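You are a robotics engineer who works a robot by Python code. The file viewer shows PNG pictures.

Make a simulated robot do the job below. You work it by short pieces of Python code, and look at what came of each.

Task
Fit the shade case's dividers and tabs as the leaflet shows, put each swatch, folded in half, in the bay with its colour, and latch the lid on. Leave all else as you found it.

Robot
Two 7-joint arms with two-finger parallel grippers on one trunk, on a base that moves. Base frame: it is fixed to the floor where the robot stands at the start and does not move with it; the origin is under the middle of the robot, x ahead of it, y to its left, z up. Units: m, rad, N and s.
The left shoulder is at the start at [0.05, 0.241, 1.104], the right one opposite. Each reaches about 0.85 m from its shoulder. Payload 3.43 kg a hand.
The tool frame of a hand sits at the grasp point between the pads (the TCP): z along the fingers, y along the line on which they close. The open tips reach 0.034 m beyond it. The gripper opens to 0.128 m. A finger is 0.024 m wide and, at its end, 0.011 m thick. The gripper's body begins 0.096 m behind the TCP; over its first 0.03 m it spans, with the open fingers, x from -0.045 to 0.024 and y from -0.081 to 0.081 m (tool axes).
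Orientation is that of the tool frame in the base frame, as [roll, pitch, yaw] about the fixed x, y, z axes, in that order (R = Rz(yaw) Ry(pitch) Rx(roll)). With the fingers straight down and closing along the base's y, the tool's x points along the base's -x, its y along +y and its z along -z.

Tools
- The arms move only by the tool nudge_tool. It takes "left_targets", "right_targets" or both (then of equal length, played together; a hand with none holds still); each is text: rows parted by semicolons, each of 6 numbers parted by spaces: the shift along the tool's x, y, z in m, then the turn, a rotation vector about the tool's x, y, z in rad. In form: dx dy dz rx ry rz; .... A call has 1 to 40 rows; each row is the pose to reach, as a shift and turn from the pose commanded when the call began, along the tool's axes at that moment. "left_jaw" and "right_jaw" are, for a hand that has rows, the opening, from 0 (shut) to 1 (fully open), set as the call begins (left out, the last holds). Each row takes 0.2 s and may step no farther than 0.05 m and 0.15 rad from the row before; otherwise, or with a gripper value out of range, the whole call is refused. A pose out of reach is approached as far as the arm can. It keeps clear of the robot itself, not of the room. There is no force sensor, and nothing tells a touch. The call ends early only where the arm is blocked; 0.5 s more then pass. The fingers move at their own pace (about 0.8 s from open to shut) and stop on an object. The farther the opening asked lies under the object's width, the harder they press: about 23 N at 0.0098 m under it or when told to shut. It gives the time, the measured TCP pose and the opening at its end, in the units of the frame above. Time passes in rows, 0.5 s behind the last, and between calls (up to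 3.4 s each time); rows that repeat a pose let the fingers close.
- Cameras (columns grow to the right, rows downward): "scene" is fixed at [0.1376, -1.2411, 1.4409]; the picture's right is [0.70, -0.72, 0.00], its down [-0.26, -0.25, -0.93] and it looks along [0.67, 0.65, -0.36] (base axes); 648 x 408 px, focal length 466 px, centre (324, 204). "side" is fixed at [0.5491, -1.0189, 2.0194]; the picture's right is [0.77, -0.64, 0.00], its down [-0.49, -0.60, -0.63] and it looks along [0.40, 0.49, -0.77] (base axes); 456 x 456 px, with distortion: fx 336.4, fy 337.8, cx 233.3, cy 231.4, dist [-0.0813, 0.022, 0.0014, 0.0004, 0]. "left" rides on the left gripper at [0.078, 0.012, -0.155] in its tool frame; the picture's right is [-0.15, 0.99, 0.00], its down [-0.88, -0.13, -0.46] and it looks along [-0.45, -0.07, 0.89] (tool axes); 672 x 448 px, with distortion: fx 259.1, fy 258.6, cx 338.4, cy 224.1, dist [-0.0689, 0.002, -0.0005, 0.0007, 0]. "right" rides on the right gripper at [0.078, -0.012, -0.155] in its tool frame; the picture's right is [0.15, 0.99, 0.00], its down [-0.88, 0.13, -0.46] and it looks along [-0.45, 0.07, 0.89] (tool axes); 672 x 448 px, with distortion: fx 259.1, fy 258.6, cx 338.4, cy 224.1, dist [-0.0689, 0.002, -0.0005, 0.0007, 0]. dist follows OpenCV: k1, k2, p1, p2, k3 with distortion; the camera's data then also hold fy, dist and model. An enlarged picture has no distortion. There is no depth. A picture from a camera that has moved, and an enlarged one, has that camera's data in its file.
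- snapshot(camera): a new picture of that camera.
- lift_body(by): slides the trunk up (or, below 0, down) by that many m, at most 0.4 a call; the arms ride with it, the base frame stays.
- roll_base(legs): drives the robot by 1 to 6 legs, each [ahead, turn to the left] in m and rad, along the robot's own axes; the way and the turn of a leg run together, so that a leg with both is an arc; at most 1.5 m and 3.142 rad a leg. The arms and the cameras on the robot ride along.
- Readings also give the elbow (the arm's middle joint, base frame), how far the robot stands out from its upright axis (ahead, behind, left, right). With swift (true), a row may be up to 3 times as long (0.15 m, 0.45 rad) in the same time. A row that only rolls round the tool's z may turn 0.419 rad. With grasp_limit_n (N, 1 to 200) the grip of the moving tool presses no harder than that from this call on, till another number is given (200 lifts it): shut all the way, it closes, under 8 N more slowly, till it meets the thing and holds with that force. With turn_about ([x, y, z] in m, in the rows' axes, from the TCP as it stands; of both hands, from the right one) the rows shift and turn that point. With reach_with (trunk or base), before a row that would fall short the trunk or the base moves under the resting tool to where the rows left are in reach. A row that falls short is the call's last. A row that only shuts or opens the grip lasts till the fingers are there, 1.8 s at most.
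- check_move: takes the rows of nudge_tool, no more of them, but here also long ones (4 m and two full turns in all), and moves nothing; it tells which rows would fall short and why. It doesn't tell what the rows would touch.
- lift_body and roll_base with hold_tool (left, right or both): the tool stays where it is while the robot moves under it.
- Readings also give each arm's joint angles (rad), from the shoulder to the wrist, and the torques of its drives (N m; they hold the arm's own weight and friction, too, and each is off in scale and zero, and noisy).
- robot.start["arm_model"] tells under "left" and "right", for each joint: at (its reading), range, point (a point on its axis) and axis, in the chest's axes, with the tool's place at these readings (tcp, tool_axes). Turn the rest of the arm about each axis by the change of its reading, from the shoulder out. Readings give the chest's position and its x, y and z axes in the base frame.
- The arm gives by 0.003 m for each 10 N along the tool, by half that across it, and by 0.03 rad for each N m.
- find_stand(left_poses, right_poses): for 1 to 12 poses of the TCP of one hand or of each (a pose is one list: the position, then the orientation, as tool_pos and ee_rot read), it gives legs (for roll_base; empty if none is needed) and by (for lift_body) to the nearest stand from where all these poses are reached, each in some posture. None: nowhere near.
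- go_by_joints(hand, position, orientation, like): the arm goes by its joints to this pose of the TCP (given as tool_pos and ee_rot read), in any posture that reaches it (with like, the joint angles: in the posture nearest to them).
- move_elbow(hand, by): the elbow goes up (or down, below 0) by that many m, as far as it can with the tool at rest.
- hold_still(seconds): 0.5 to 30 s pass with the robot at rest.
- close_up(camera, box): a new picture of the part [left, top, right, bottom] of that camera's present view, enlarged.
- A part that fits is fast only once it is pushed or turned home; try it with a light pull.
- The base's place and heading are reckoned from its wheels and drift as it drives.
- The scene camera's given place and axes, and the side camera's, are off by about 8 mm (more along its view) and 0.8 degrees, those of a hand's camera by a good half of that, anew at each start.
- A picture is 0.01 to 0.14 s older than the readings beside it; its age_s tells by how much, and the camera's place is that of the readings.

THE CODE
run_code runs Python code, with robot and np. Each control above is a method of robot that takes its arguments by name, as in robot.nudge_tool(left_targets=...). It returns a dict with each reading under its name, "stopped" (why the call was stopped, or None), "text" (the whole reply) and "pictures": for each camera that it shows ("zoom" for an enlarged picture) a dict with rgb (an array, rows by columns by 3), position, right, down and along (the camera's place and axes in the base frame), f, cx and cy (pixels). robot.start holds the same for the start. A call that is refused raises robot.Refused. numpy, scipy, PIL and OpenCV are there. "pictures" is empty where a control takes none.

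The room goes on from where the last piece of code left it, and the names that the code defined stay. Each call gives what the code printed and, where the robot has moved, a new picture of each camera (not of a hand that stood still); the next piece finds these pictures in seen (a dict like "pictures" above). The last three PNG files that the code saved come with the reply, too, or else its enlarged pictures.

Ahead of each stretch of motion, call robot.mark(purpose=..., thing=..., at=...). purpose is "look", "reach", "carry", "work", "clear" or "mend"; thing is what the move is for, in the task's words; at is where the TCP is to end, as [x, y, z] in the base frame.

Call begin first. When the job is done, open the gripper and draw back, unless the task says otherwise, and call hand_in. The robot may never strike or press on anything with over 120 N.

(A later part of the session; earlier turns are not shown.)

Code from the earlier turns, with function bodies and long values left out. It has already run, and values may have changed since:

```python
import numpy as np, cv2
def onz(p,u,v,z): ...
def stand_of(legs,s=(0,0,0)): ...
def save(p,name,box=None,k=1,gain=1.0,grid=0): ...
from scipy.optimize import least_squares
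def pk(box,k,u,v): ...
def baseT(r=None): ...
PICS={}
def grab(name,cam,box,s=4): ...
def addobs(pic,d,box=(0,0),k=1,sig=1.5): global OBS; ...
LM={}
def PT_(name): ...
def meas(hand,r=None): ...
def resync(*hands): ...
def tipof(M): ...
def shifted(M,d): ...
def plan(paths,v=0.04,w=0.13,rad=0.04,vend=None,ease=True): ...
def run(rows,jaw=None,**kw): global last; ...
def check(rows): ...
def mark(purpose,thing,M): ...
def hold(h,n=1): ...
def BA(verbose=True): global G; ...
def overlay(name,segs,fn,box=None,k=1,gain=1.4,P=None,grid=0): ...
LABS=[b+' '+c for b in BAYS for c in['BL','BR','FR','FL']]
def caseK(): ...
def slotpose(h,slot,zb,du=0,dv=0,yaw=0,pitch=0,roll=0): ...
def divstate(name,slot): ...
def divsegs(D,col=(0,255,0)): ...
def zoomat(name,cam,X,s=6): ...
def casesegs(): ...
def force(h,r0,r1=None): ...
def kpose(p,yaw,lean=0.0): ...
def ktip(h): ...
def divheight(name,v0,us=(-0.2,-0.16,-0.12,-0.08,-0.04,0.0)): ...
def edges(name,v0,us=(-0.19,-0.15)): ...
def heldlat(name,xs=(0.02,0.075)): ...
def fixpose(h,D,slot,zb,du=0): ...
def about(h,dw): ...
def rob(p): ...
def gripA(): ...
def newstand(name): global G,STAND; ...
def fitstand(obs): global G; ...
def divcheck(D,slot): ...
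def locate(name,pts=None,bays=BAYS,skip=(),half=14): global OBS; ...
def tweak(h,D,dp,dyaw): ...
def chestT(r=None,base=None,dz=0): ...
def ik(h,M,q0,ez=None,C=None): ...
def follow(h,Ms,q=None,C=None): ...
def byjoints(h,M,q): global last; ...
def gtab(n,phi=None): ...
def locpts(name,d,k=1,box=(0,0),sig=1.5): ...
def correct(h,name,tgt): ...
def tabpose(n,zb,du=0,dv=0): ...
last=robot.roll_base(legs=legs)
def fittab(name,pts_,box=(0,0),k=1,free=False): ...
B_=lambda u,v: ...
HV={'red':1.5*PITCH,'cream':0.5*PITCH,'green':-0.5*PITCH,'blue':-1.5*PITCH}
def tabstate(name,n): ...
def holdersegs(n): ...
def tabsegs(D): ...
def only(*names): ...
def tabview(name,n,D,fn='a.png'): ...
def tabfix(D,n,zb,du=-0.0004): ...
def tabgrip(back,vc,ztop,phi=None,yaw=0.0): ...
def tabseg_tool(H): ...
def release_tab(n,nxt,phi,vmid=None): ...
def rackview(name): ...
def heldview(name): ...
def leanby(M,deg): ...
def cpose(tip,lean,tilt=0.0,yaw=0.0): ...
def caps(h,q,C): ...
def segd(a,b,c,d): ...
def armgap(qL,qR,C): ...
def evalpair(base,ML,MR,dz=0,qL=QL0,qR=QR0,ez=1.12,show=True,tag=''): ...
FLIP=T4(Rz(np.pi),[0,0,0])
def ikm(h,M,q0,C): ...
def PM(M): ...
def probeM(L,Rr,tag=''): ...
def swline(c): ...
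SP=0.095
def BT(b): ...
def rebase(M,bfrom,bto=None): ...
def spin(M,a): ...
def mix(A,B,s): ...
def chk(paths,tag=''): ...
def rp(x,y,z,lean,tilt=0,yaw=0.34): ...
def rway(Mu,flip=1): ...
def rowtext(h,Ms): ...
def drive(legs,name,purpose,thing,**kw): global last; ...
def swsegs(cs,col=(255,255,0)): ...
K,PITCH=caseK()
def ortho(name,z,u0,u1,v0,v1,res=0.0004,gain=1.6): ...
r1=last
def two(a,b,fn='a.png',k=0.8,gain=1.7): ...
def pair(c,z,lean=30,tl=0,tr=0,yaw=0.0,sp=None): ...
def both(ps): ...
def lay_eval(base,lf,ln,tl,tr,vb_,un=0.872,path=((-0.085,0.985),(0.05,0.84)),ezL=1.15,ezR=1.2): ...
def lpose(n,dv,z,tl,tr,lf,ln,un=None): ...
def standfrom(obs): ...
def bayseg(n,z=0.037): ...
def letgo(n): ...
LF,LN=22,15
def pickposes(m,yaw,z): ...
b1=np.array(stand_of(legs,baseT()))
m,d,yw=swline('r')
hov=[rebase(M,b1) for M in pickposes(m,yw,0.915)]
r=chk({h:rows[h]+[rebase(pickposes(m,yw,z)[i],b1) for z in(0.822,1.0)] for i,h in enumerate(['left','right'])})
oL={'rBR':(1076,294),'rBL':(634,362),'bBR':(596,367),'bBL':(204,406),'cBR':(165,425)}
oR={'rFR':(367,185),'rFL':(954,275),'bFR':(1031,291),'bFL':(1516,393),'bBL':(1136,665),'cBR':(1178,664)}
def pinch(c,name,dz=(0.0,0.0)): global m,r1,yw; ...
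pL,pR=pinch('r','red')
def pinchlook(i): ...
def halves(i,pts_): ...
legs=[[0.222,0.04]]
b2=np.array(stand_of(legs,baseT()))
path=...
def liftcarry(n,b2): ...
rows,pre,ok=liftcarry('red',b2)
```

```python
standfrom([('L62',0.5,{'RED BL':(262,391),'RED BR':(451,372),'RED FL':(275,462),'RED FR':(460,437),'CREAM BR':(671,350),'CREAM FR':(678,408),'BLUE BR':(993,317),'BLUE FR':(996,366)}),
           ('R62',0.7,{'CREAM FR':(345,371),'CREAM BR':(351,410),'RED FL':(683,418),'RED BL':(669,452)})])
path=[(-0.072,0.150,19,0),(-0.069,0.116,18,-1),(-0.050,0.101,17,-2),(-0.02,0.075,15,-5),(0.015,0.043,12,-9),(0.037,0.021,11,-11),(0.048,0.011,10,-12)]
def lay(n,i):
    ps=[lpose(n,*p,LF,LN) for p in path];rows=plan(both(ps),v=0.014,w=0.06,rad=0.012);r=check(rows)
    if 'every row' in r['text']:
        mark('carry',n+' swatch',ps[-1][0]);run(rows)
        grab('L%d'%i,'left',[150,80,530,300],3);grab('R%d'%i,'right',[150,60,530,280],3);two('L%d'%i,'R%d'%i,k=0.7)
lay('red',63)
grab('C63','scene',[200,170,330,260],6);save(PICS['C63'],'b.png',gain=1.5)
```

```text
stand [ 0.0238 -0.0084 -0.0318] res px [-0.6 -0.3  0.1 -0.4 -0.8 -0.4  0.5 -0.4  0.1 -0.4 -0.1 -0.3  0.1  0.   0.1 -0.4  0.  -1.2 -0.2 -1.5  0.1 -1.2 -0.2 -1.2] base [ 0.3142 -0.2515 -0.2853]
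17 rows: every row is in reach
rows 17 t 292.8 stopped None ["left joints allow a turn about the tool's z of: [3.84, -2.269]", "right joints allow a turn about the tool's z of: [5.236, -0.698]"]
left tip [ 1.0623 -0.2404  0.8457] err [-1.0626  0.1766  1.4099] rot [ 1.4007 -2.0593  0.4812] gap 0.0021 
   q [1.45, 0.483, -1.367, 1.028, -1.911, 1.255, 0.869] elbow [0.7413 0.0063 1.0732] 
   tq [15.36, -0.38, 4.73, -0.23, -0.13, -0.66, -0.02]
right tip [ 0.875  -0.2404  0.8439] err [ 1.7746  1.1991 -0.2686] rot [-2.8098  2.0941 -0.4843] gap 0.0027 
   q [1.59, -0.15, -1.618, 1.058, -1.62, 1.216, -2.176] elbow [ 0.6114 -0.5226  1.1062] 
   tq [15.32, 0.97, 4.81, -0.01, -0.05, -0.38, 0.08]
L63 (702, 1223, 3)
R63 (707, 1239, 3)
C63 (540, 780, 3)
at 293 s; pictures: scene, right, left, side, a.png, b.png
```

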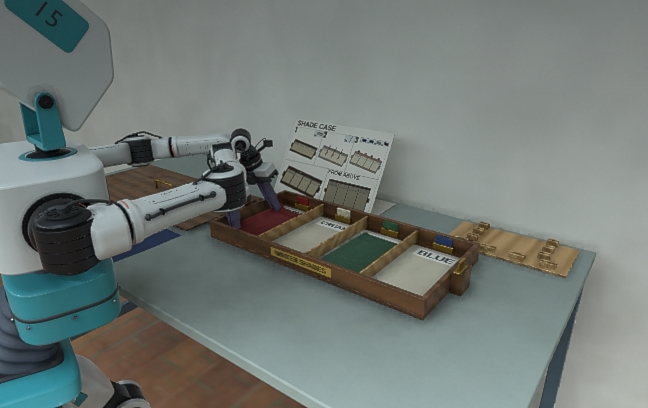

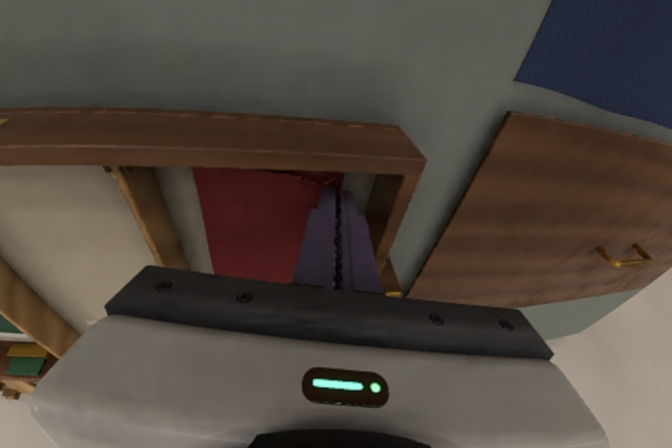

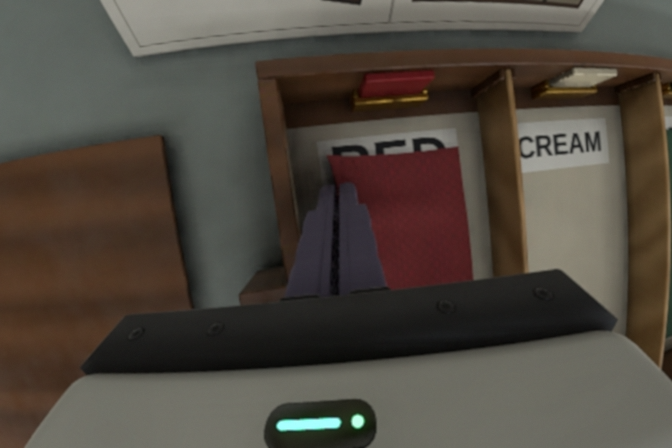

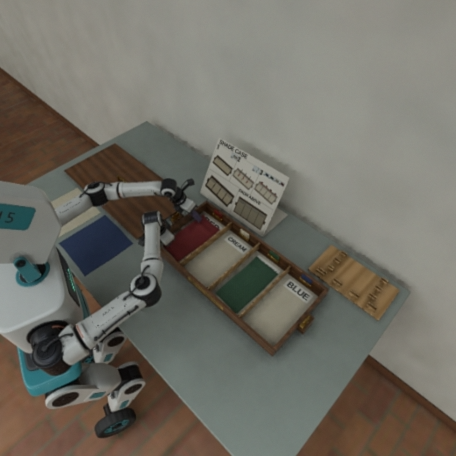

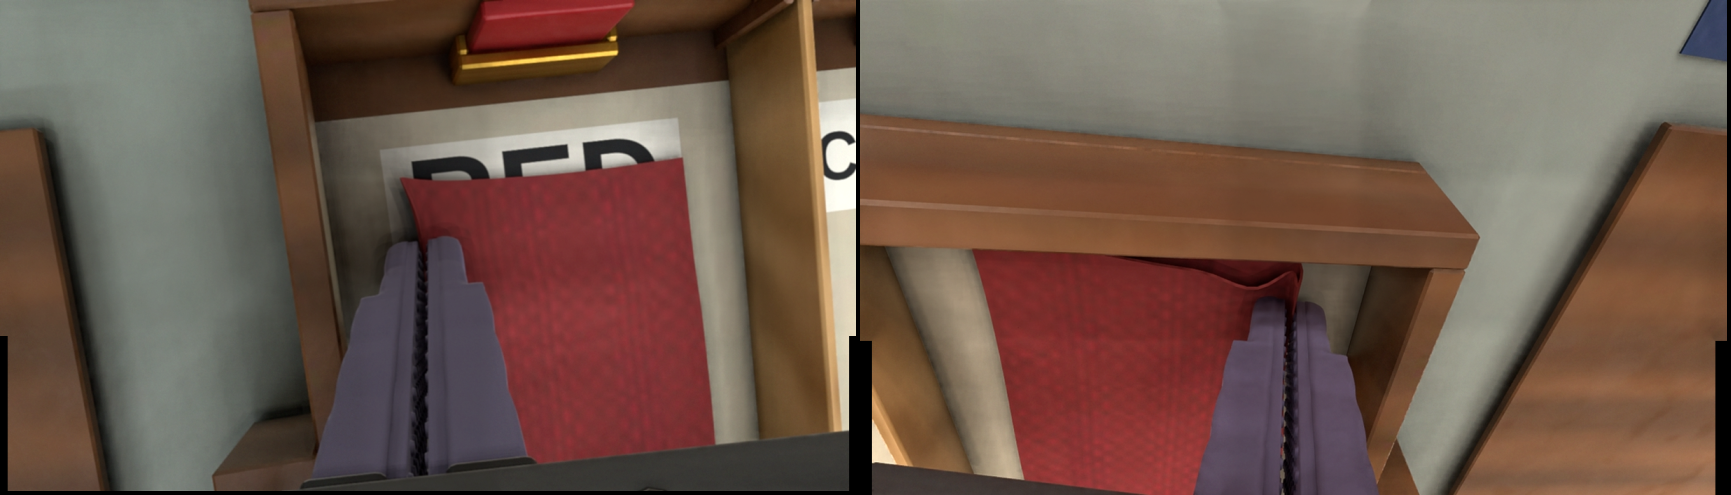

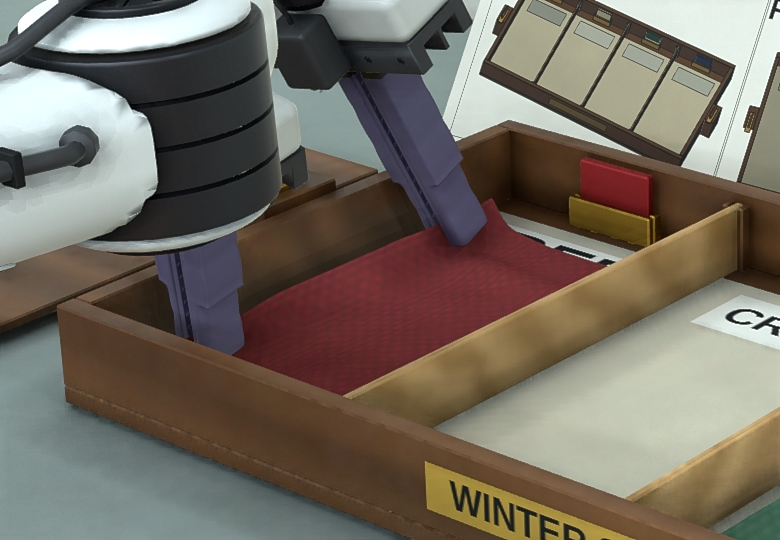

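```python
def park(target,kind):
    b0=baseT()
    def mk(x):
        if kind=='back': return [[-0.05,0],[-0.14,-x[0]],[-x[1],0],[-0.10,x[0]+target[2]-b0[2]]]
        return [[0.05,-x[0]],[x[1],0],[0.14,x[0]+target[2]-b0[2]],[0.05,0]]
    s=least_squares(lambda x:np.array(stand_of(mk(x),b0))[:2]-target[:2],[1.2,0.3])
    legs=[[round(float(a),4),round(float(b),4)] for a,b in mk(s.x)];print(legs,np.round(stand_of(legs,b0),3));return legs
def pickstand(c):
    m_,d_,y_=swline(c);return np.array([0.115,m_[1]+0.08,-0.314])
def letgo(n,nextposes):
    up=[lpose(n,0.050,0.03,10,-13,LF,LN),lpose(n,0.045,0.082,5,-14,LF,LN),nextposes]
    rows=plan(both(up),v=[0.011,0.022,0.03],w=0.08,rad=[0.008,0.02]);r=check(rows);assert 'every row' in r['text']
    mark('clear',n+' swatch',up[-1][0])
    run(hold(['left','right']),jaw=0.016)
    run(rows)
b1=pickstand('b');legs=park(b1,'back');m,d,yw=swline('b');print(m,yw)
letgo('red',[rebase(M,b1) for M in pickposes(m,yw,0.92)])
grab('S64','side',[150,190,245,285],6);save(PICS['S64'],'b.png',gain=1.6,k=1.5)
grab('L64','left',[50,30,430,270],3);grab('R64','right',[200,90,580,320],3);two('L64','R64',k=0.7)
```

```text
[[-0.05, 0.0], [-0.14, -1.2048], [-0.1585, 0.0], [-0.1, 1.1731]] [ 0.115  0.094 -0.314]
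[0.6472 0.0136 0.8218] -0.02738544632433084
11 rows: every row is in reach
rows 1 t 293.5 stopped None ["left joints allow a turn about the tool's z of: [3.84, -2.269]", "right joints allow a turn about the tool's z of: [5.236, -0.698]"]
left tip [ 1.0624 -0.2404  0.8461] err [-0.9637  0.162   1.8099] rot [ 1.4007 -2.0593  0.4812] gap 0.016 
   q [1.45, 0.485, -1.367, 1.028, -1.911, 1.255, 0.869] elbow [0.7413 0.0063 1.0732] 
   tq [15.32, -0.34, 5.03, 0.0, -0.17, -0.65, -0.02]
right tip [ 0.875  -0.2404  0.8438] err [ 1.7746  1.1991 -0.3686] rot [-2.8098  2.0941 -0.4843] gap 0.0155 
   q [1.59, -0.15, -1.618, 1.058, -1.62, 1.216, -2.176] elbow [ 0.6114 -0.5226  1.1062] 
   tq [14.96, 0.39, 5.16, -0.49, 0.0, -0.25, -0.04]
rows 11 t 296.2 stopped None ["left joints allow a turn about the tool's z of: [4.189, -2.094]", "right joints allow a turn about the tool's z of: [4.887, -1.047]"]
left tip [ 0.9477 -0.3177  0.9222] err [-0.1194 -0.8563  2.1757] rot [-1.4765 -0.0342 -0.2112] gap 0.016 
   q [1.616, 0.337, -1.415, 1.333, -1.936, 1.628, 1.244] elbow [ 0.7429 -0.0423  1.1196] 
   tq [14.77, -0.7, 5.83, -0.62, -0.28, -0.32, -0.05]
right tip [ 0.7584 -0.3177  0.9205] err [ 0.635  -0.0564  0.4585] rot [-0.5756  0.7972 -1.1751] gap 0.0155 
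   q [1.824, 0.112, -1.59, 1.676, -1.571, 1.478, -1.854] elbow [ 0.5798 -0.598   1.1783] 
   tq [13.48, 0.75, 5.72, -1.91, -0.13, 0.1, 0.01]
S64 (574, 573, 3)
L64 (863, 1337, 3)
R64 (757, 1229, 3)
at 296 s; pictures: scene, right, left, side, b.png, a.png
```

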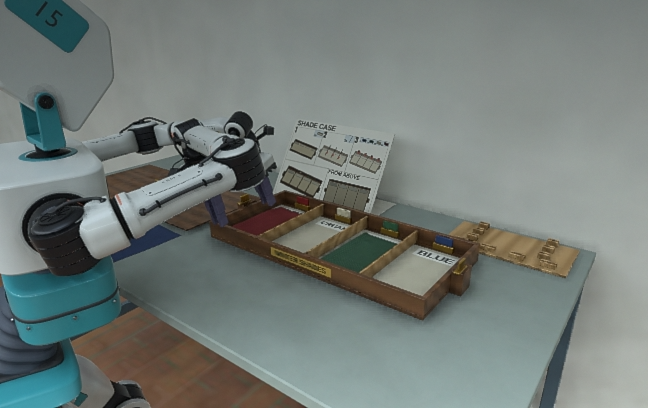

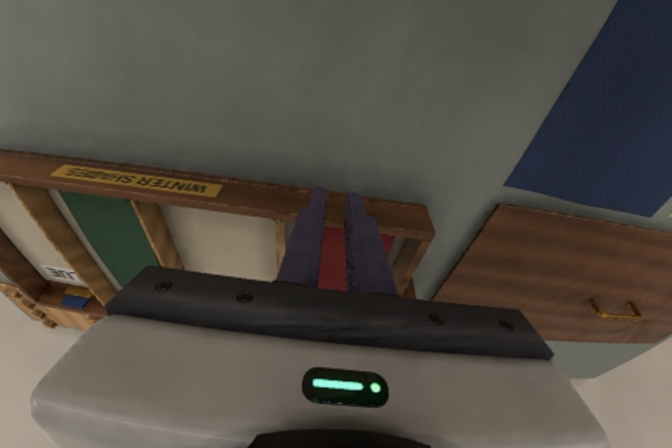

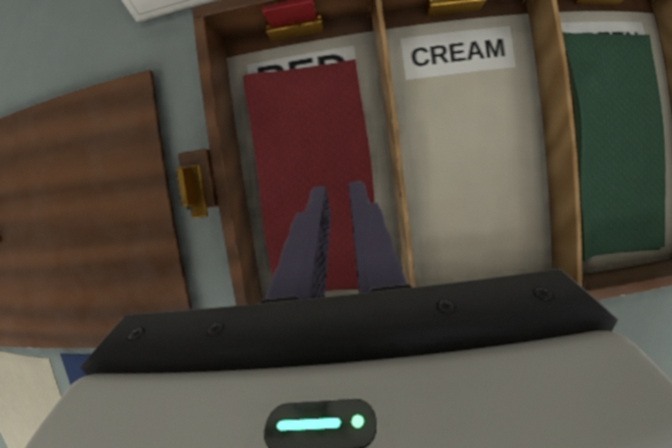

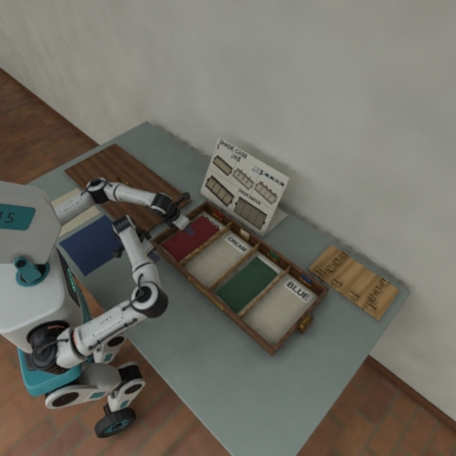

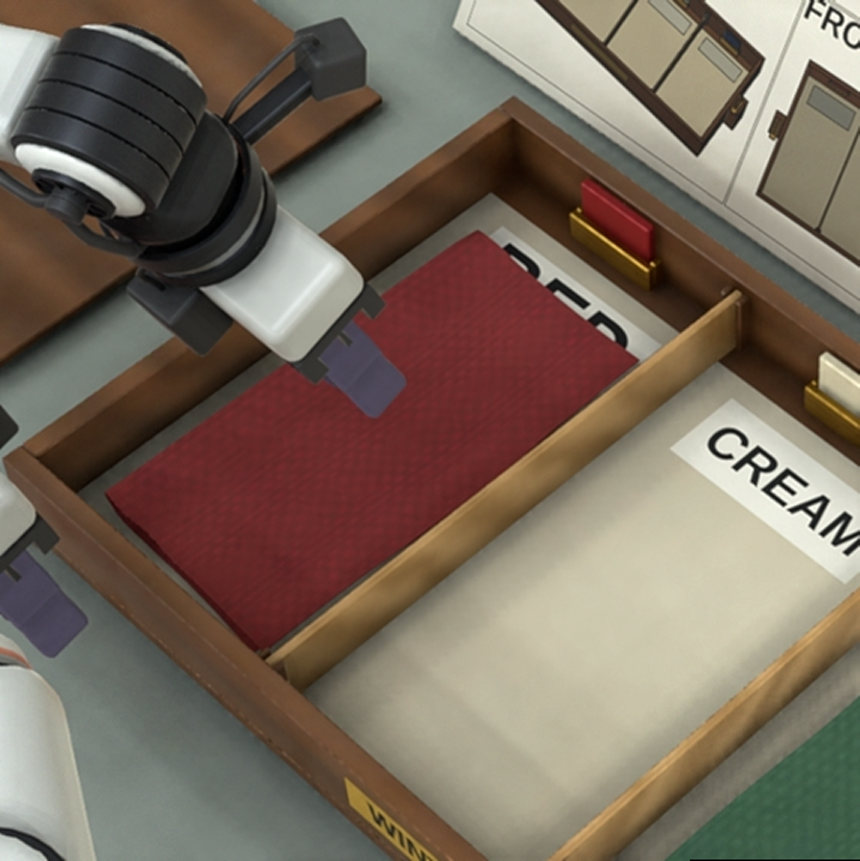

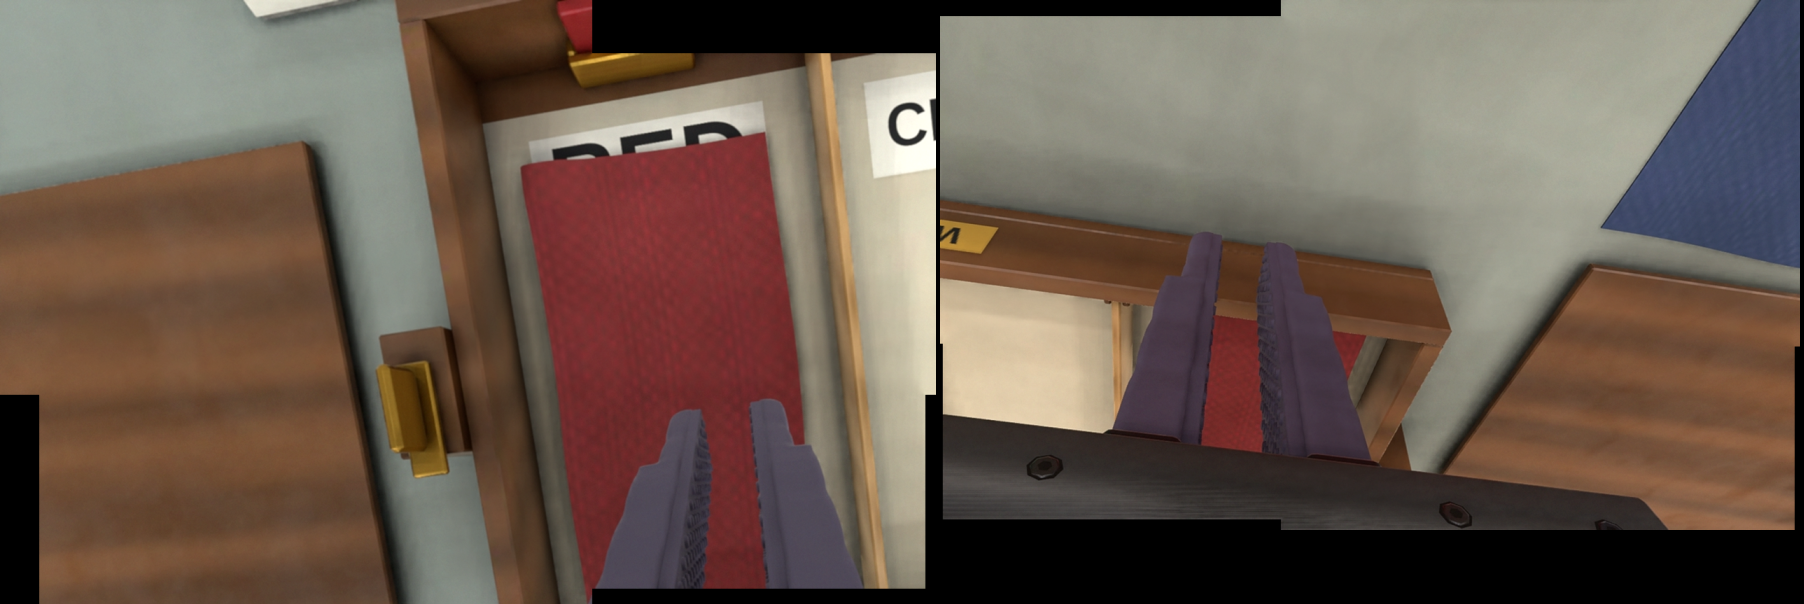

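```python
grab('L65','left',[130,0,560,260],6)
drive(legs,'B0','reach','blue swatch')
grab('L66','left',[0,0,672,300],4);grab('R66','right',[100,70,672,300],4)
pts_=[([LM[c+k]],(255,255,0)) for c in 'bcl' for k in('FL','FR','BR','BL')]
overlay('L66',pts_,'a.png',k=0.5,gain=1.6);overlay('R66',pts_,'b.png',k=0.6,gain=1.6)
```

```text
L65 (1772, 3005, 3)
t 304.1 None []
aimed [ 0.115  0.093 -0.314] odometry [ 0.117  0.099 -0.328]
left tip [0.7422 0.0054 0.9218] err [0. 0. 0.] rot [0. 0. 0.] gap 0.016 
   q [1.616, 0.339, -1.415, 1.333, -1.936, 1.628, 1.243] elbow [0.5504 0.2937 1.1228] 
   tq [14.95, -1.27, 5.25, -1.07, -0.42, -0.29, -0.06]
right tip [0.5546 0.0142 0.9185] err [0. 0. 0.] rot [0. 0. 0.] gap 0.0155 
   q [1.824, 0.108, -1.592, 1.67, -1.571, 1.48, -1.855] elbow [ 0.3659 -0.2587  1.1803] 
   tq [14.03, 1.12, 5.93, -1.75, -0.16, 0.07, 0.09]
L66 (1671, 3713, 3)
R66 (1179, 2700, 3)
at 304 s; pictures: scene, right, left, side, a.png, b.png
```

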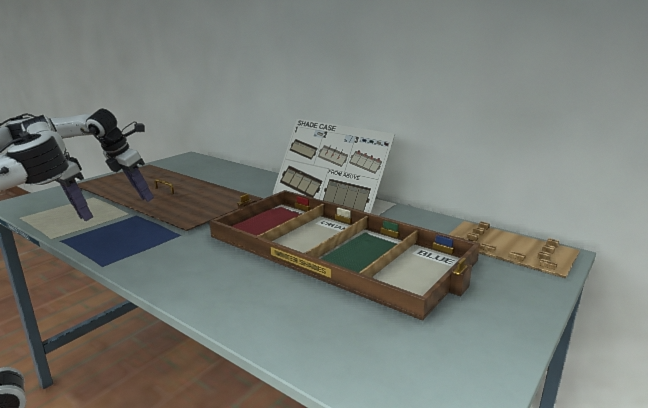

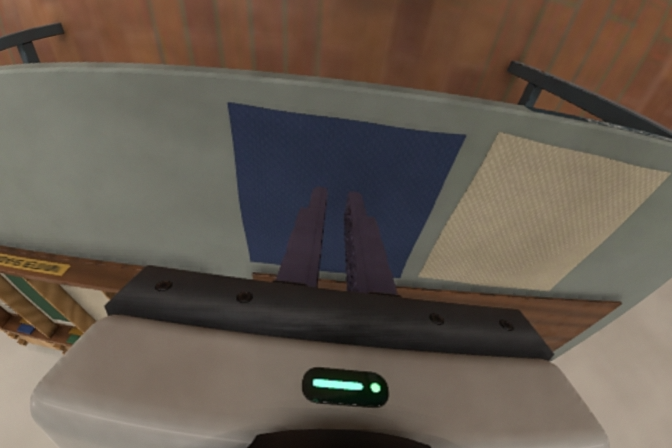

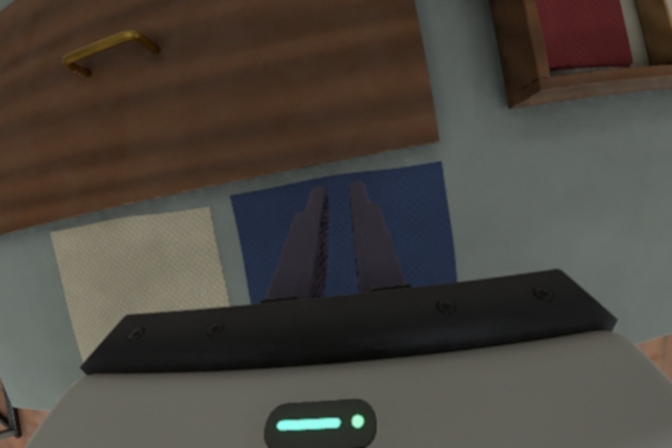

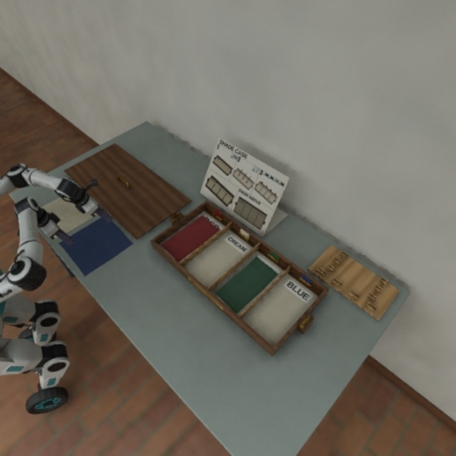

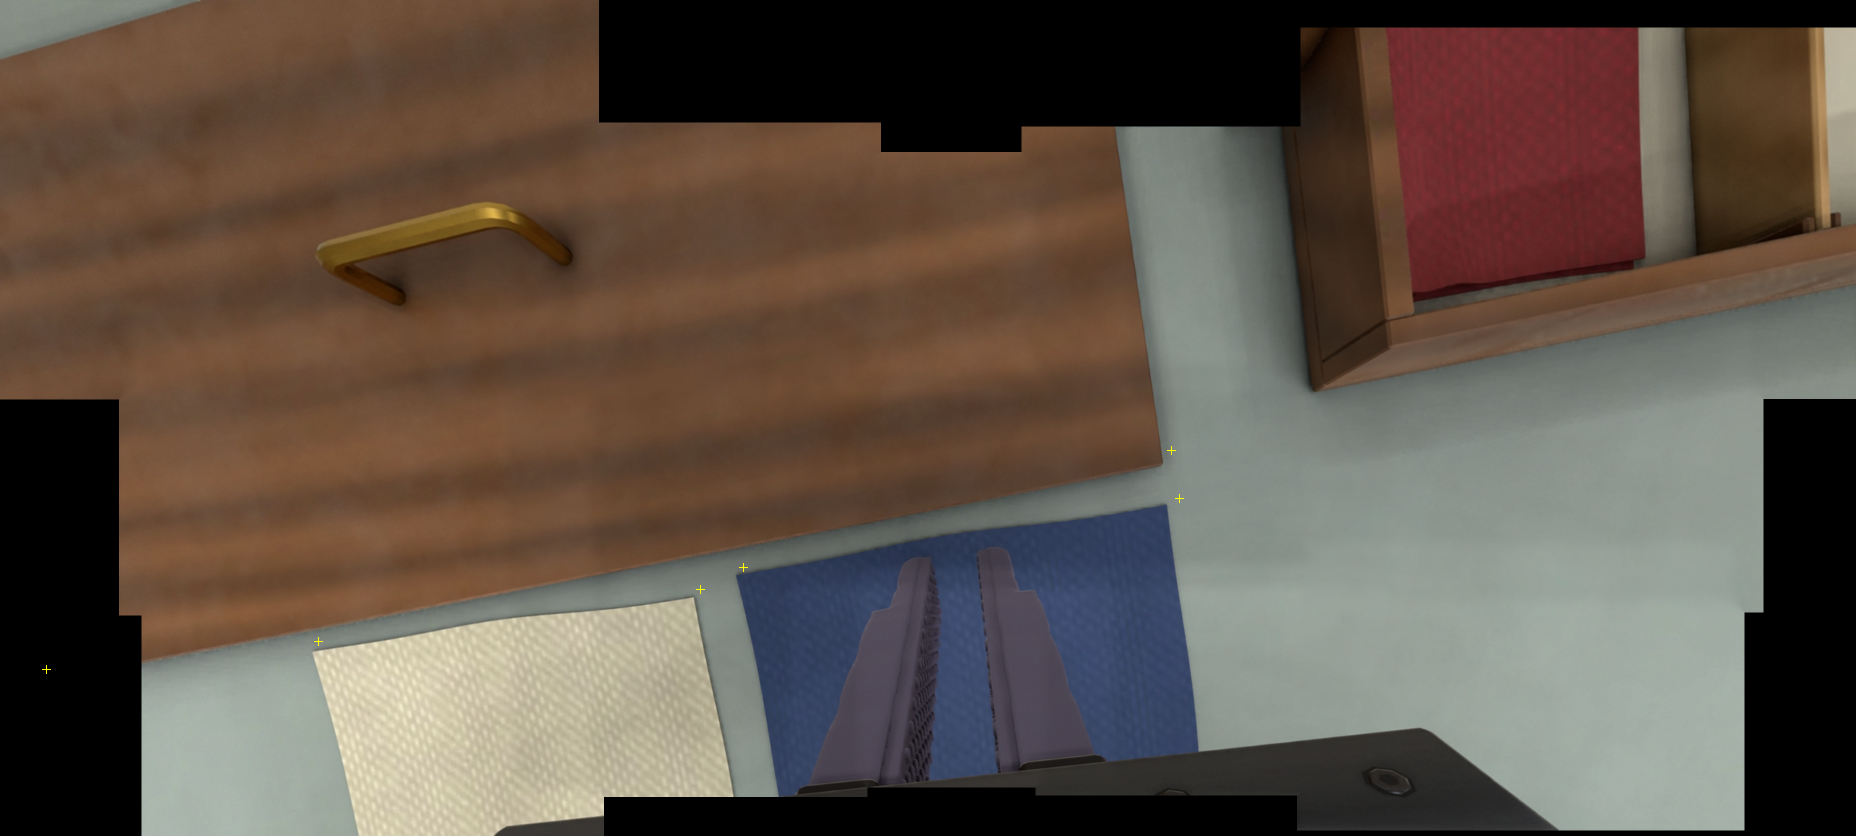

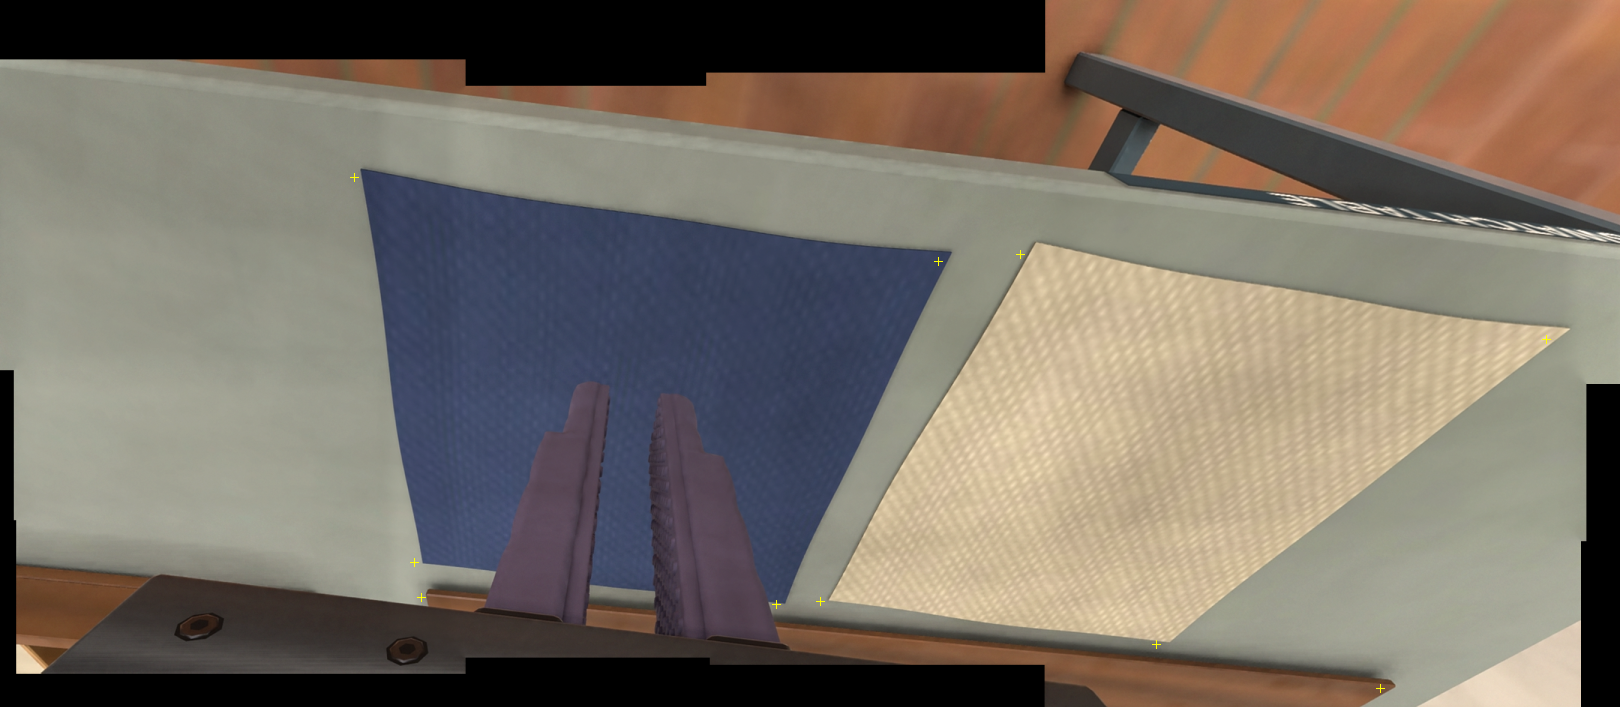

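```python
oL={'bBR':(1167,504),'bBL':(736,575),'cBR':(693,597),'cBL':(313,652)}
oR={'bFR':(361,168),'bFL':(952,251),'bBR':(422,562),'bBL':(784,603),'cFR':(1036,241),'cFL':(1571,328),'cBR':(829,600),'cBL':(1169,642)}
standfrom([('L66',0.5,oL),('R66',0.6,oR)]);addobs('L66',oL,k=0.5,sig=1.0);addobs('R66',oR,k=0.6,sig=1.0)
BA();K,PITCH=caseK();resync();print(K[:3,3],baseT())
for nm,cam,X in [('SlatL','side',[0.98,-0.178,0.89]),('SlatR','side',[0.98,-0.909,0.89]),('Shan','side',[0.962,0.24,0.85]),('ClatL','scene',[0.98,-0.178,0.89]),('ClatR','scene',[0.98,-0.909,0.89]),('Chan','scene',[0.962,0.24,0.85])]: zoomat(nm,cam,X)
def pinch(c,name):
    global r1,m,yw
    m,d,yw=swline(c)
    pL,pR=pickposes(m,yw,0.8235);pL=shifted(pL,[0,0,0.0003])
    mark('reach',name+' swatch',pL);r1=last
    rows=plan({'left':[shifted(pL,[0,0,0.04]),shifted(pL,[0,0,0.012])],'right':[shifted(pR,[0,0,0.04]),shifted(pR,[0,0,0.012])]},v=[0.025,0.014],rad=0.015)
    rows={h:rows[h][:-1]+[shifted(p,[0,0,z]) for z in(0.009,0.004,0)] for h,p in(('left',pL),('right',pR))}
    run(rows,jaw=0.045);fL,fR=force('left',r1),force('right',r1);print(fL,fR)
    if fL[2]<-2.5 and fR[2]<-2.5:
        mark('work',name+' swatch',pL);run(hold(['left','right']),jaw=0.0)
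    return pL,pR
pL,pR=pinch('b','blue');pinchlook(67)
```

```text
stand [ 0.0394 -0.0043 -0.0375] res px [ 1.4  0.6 -0.4  0.5 -0.3  0.8 -0.3  0.1  0.5  0.9 -0.1  0.5 -0.2 -0.7  0.7 -0.9 -0.5  1.3 -0.4 -0.3  0.3 -1.2 -0.  -0.8] base [ 0.121   0.0972 -0.334 ]
rms 0.38383638396938974 bad [('0scene', 'cFR', array([-3.3,  0.9]))]
scene [-0.0014 -0.0049  0.0167 -0.0139  0.008   0.0024]
side [ 0.0003 -0.0035 -0.0117 -0.0004 -0.0033 -0.0036]
right [ 0.0016  0.002  -0.0075  0.0061  0.0004 -0.0066]
left [-0.0009  0.0028  0.0059  0.0003 -0.002  -0.0045]
B0 [ 0.0396 -0.0042 -0.      0.      0.0001 -0.0373]
F1 [ 0.0139 -0.0055  0.     -0.0003  0.     -0.0261]
F2 [ 0.0056 -0.0015  0.0001 -0.0001 -0.0001 -0.0326]
F3 [ 0.0069 -0.002   0.0001  0.     -0.     -0.0339]
G0 [ 0.013   0.0006  0.0002  0.0001 -0.0001 -0.0338]
R0 [ 0.0259 -0.0011 -0.0001 -0.0001  0.0001 -0.0331]
R1 [-0.0131  0.0012 -0.     -0.0001  0.     -0.0133]
R2 [-0.0132  0.0003  0.0001  0.     -0.0001 -0.0095]
pn L50 [ 0.3513  0.6288 -0.0317  1.2883 -0.3158 -1.5756]
pn R50 [-0.3498 -0.6287  0.23   -0.5633 -0.1536  0.4785]
pn L60 [ 0.3525  0.1512  0.002   0.2406 -0.3821 -0.5849]
pn R60 [-0.3495 -0.1514 -0.133  -1.0269  0.6512  0.3028]
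pn L66 [-0.4216 -0.087   0.2218  0.1436  0.3743 -0.1218]
pn R66 [ 0.4263  0.0866 -0.2675 -0.0015  1.0354  0.2671]
[ 1.0888 -0.5434  0.8333] [ 0.1211  0.0973 -0.3338]
rows 9 t 306.3 stopped None ["left joints allow a turn about the tool's z of: [4.363, -2.094]", "right joints allow a turn about the tool's z of: [5.061, -1.222]"]
left tip [0.7412 0.0134 0.8256] err [-0.8756  2.4713  1.8571] rot [ 0.4772  3.0924 -3.3499] gap 0.0451 
   q [1.459, 0.384, -1.491, 1.405, -2.049, 1.496, 1.328] elbow [0.5556 0.3028 1.0712] 
   tq [11.88, 0.01, 4.74, -1.05, -0.34, -0.46, -0.04]
right tip [0.551  0.0164 0.8245] err [-1.1919  0.572   1.0645] rot [-4.3382  3.0599 -7.0914] gap 0.0447 
   q [1.679, 0.091, -1.731, 1.723, -1.744, 1.349, -1.777] elbow [ 0.3744 -0.2625  1.1342] 
   tq [13.26, 0.98, 5.46, -1.46, -0.12, 0.12, 0.08]
[ 1.9 -0.5 -5.3] [ 0.   0.  -1.7]
L67 (668, 1217, 3)
R67 (668, 1217, 3)
at 306 s; pictures: scene, right, left, side, a.png
```

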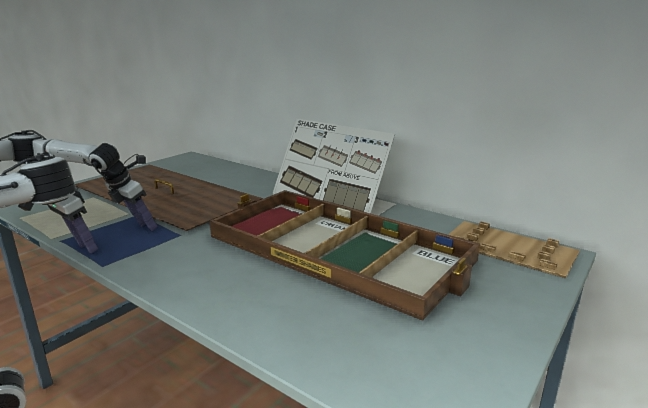

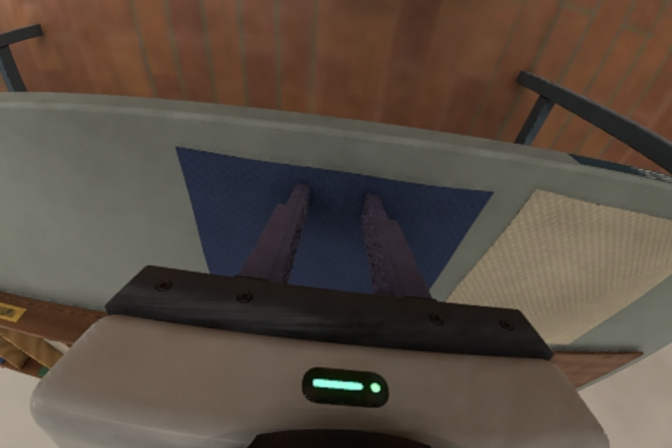

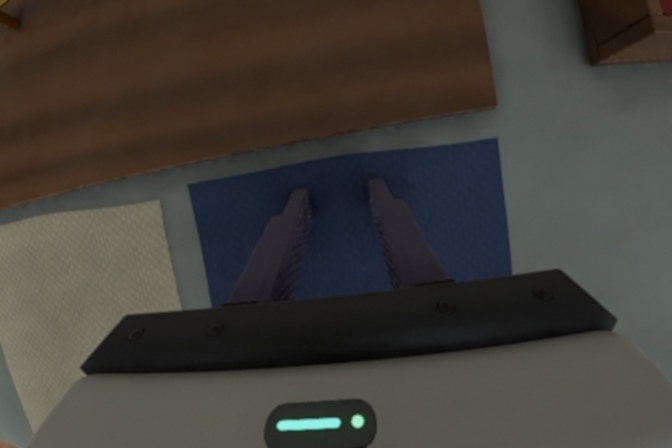

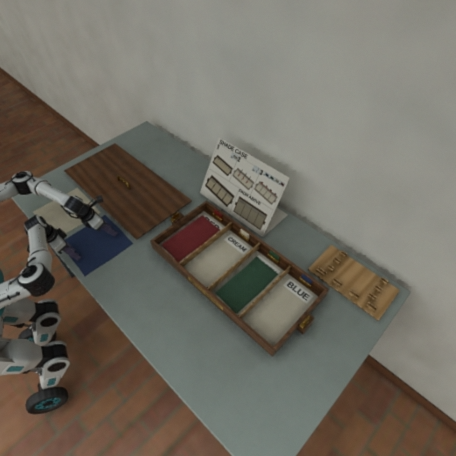

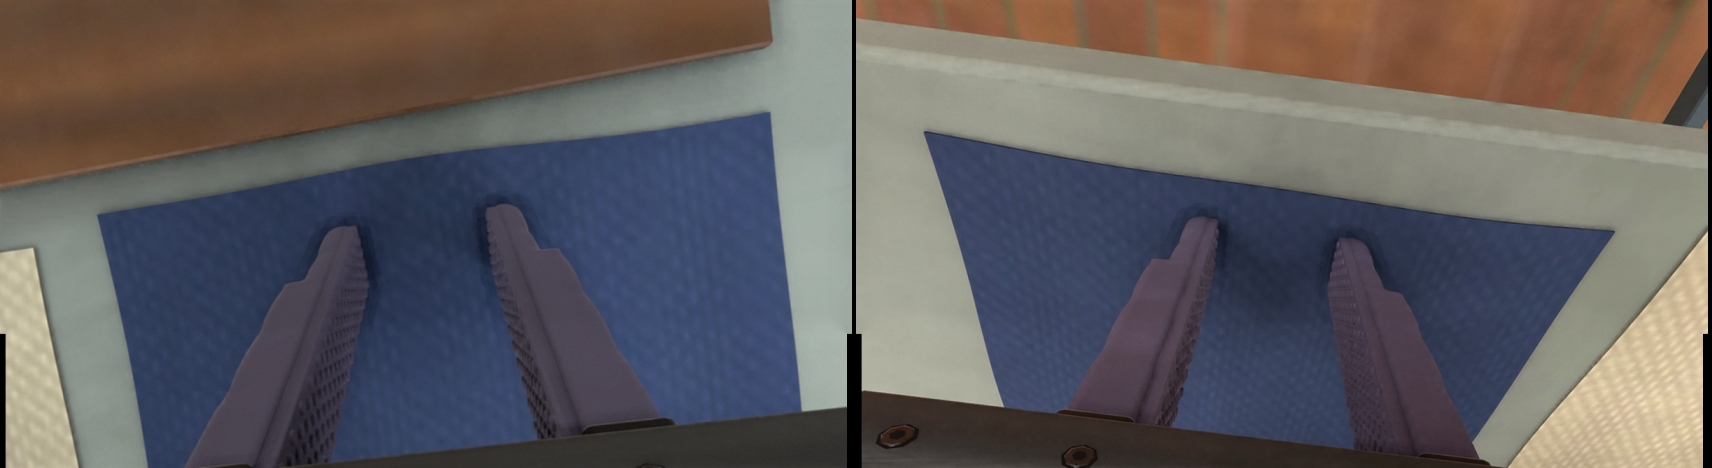

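```python
mark('work','blue swatch',pL)
pR2=shifted(pR,[0,0,-0.0015])
run({'left':[pL]*4,'right':[pR2]*4},jaw=0.0)
print(force('left',r1),force('right',r1));pinchlook(68)
```

```text
rows 4 t 308.1 stopped None ["left joints allow a turn about the tool's z of: [4.363, -2.094]", "right joints allow a turn about the tool's z of: [5.061, -1.222]"]
left tip [0.7412 0.0133 0.8261] err [-1.02    2.19    2.2571] rot [2.4186 0.0403 0.4692] gap 0.0021 
   q [1.459, 0.384, -1.492, 1.403, -2.051, 1.497, 1.33] elbow [0.5556 0.3028 1.0712] 
   tq [11.96, -0.9, 4.79, -0.27, -0.31, -0.75, 0.04]
right tip [0.5526 0.0168 0.8239] err [0.283  0.9519 1.8643] rot [-4.4236  0.0478 -1.0981] gap 0.0027 
   q [1.677, 0.091, -1.733, 1.719, -1.747, 1.346, -1.78] elbow [ 0.3793 -0.2579  1.133 ] 
   tq [11.22, 1.16, 4.65, -0.82, 0.34, -0.04, -0.05]
[ 1.7 -1.8 -5.2] [-0.5  0.7 -5.6]
L68 (668, 1217, 3)
R68 (668, 1217, 3)
at 308 s; pictures: scene, right, left, side, a.png
```

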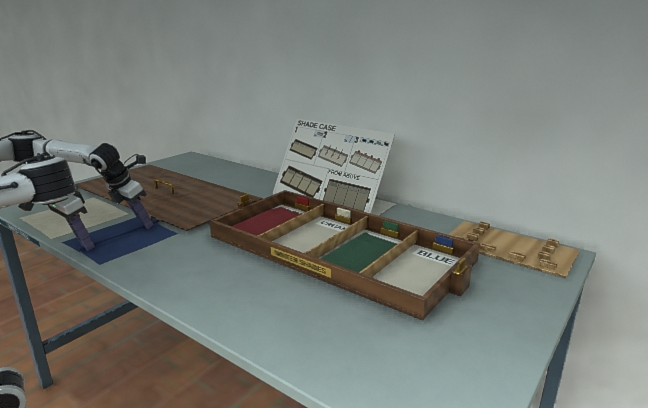

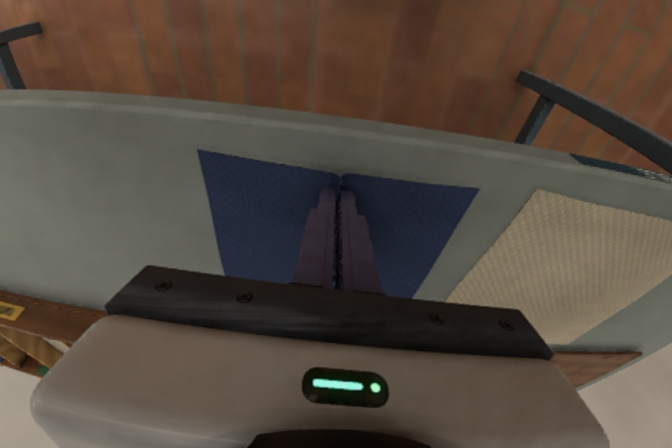

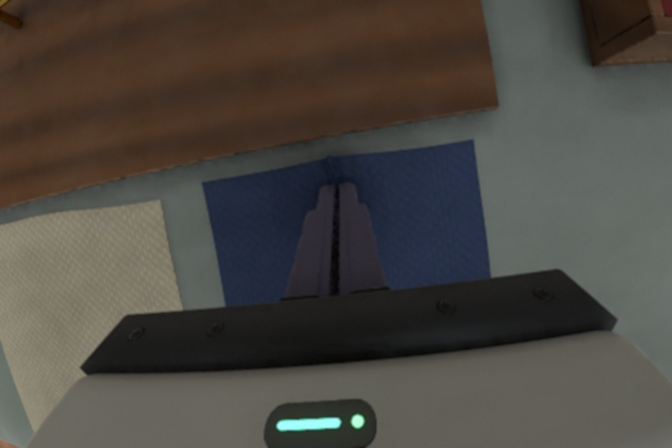

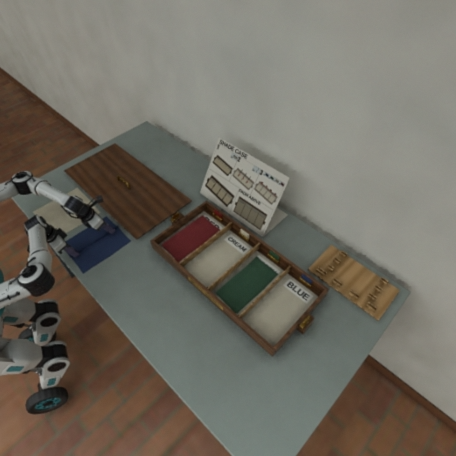

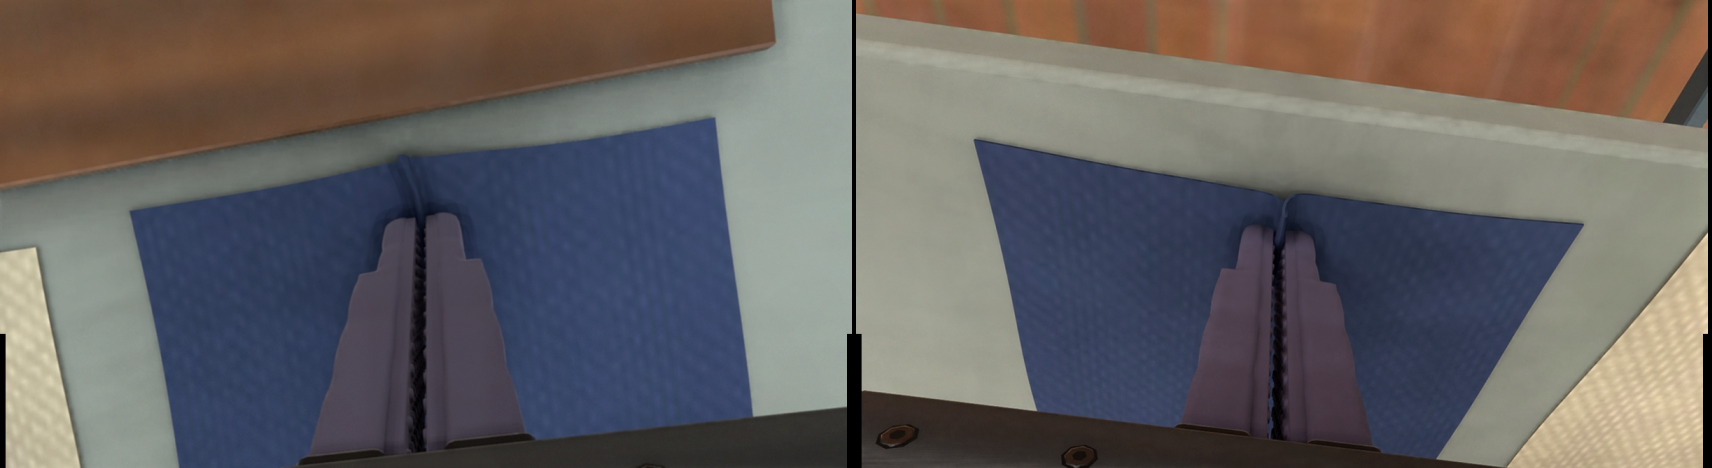

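```python
halves(68,[[(131,211),(714,118)],[(975-856,140),(1582-856,225)]])
b2=np.array([0.312,K[1,3]+HV['blue']+0.036,-0.30]);legs=park(b2,'fwd')
def liftonly(n,b2,z=1.025):
    top=pickposes(m+[0.02,0,0],yw,z);top=[cpose(tipof(top[0]),LF,6,yw),top[1]]
    rows=plan(both([pickposes(m,yw,0.86),pickposes(m,yw,0.96),top]),v=[0.014,0.02,0.022],w=0.06,rad=0.025)
    rest=[lpose(n,-0.066,0.175,19,0,LF,LN)]+[lpose(n,*p,LF,LN) for p in path]+[lpose(n,0.050,0.03,10,-13,LF,LN),lpose(n,0.045,0.082,5,-14,LF,LN)]
    r=chk({h:rows[h]+[rebase(p[i],b2) for p in rest] for i,h in enumerate(['left','right'])})
    return rows,'every row' in r['text']
rows,ok=liftonly('blue',b2)
def baylook(i,n):
    grab('L%d'%i,'left',[100,0,600,260],4);grab('R%d'%i,'right',[100,60,580,320],3)
    ex=[([LM[q]],(255,0,0)) for q in LABS]+bayseg(n)
    overlay('L%d'%i,ex,'a.png',k=0.55,gain=1.5);overlay('R%d'%i,ex,'b.png',k=0.7,gain=1.5)
if ok:
    mark('work','blue swatch',rows['left'][-1]);run(rows)
    drive(legs,'B1','carry','blue swatch');baylook(69,'blue')
```

```text
left [-111.1, 104.9]
right [-108.9, 110.2]
[[0.05, -1.1881], [0.7045, 0.0], [0.14, 1.2219], [0.05, 0.0]] [ 0.312 -0.763 -0.3  ]
 every row is in reach
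rows 13 t 311.3 stopped None ["left joints allow a turn about the tool's z of: [4.014, -1.92]", "right joints allow a turn about the tool's z of: [5.585, -0.873]"]
left tip [0.7634 0.0139 1.0238] err [ 1.1964  2.9488 -1.1731] rot [ 0.283  -0.1044 -3.6032] gap 0.0021 
   q [1.752, 0.363, -1.293, 1.229, -1.84, 1.702, 1.14] elbow [0.5525 0.2989 1.1633] 
   tq [13.99, -0.55, 4.87, -0.82, -0.4, -0.58, 0.01]
right tip [0.5712 0.0179 1.0251] err [-0.8276  1.8881  0.1618] rot [ 1.7375  6.8875 -0.5023] gap 0.0026 
   q [1.965, 0.052, -1.445, 1.454, -1.424, 1.644, -2.012] elbow [ 0.3629 -0.2405  1.2245] 
   tq [13.42, 2.38, 4.91, -2.07, -0.2, -0.16, 0.09]
t 322.3 None []
aimed [ 0.312 -0.763 -0.3  ] odometry [ 0.321 -0.796 -0.283]
left tip [ 0.966  -0.8416  1.0263] err [0. 0. 0.] rot [0. 0. 0.] gap 0.0021 
   q [1.754, 0.361, -1.295, 1.227, -1.843, 1.703, 1.147] elbow [ 0.7398 -0.5728  1.1602] 
   tq [14.34, -1.4, 5.11, -1.28, -0.3, -0.48, -0.06]
right tip [ 0.7751 -0.8494  1.0248] err [0. 0. 0.] rot [0. 0. 0.] gap 0.0026 
   q [1.965, 0.054, -1.445, 1.459, -1.428, 1.642, -2.009] elbow [ 0.5808 -1.1172  1.2262] 
   tq [13.0, 1.41, 5.51, -2.29, -0.11, 0.04, -0.02]
L69 (1230, 2401, 3)
R69 (864, 1606, 3)
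at 324 s; pictures: scene, right, left, side, a.png, b.png
```

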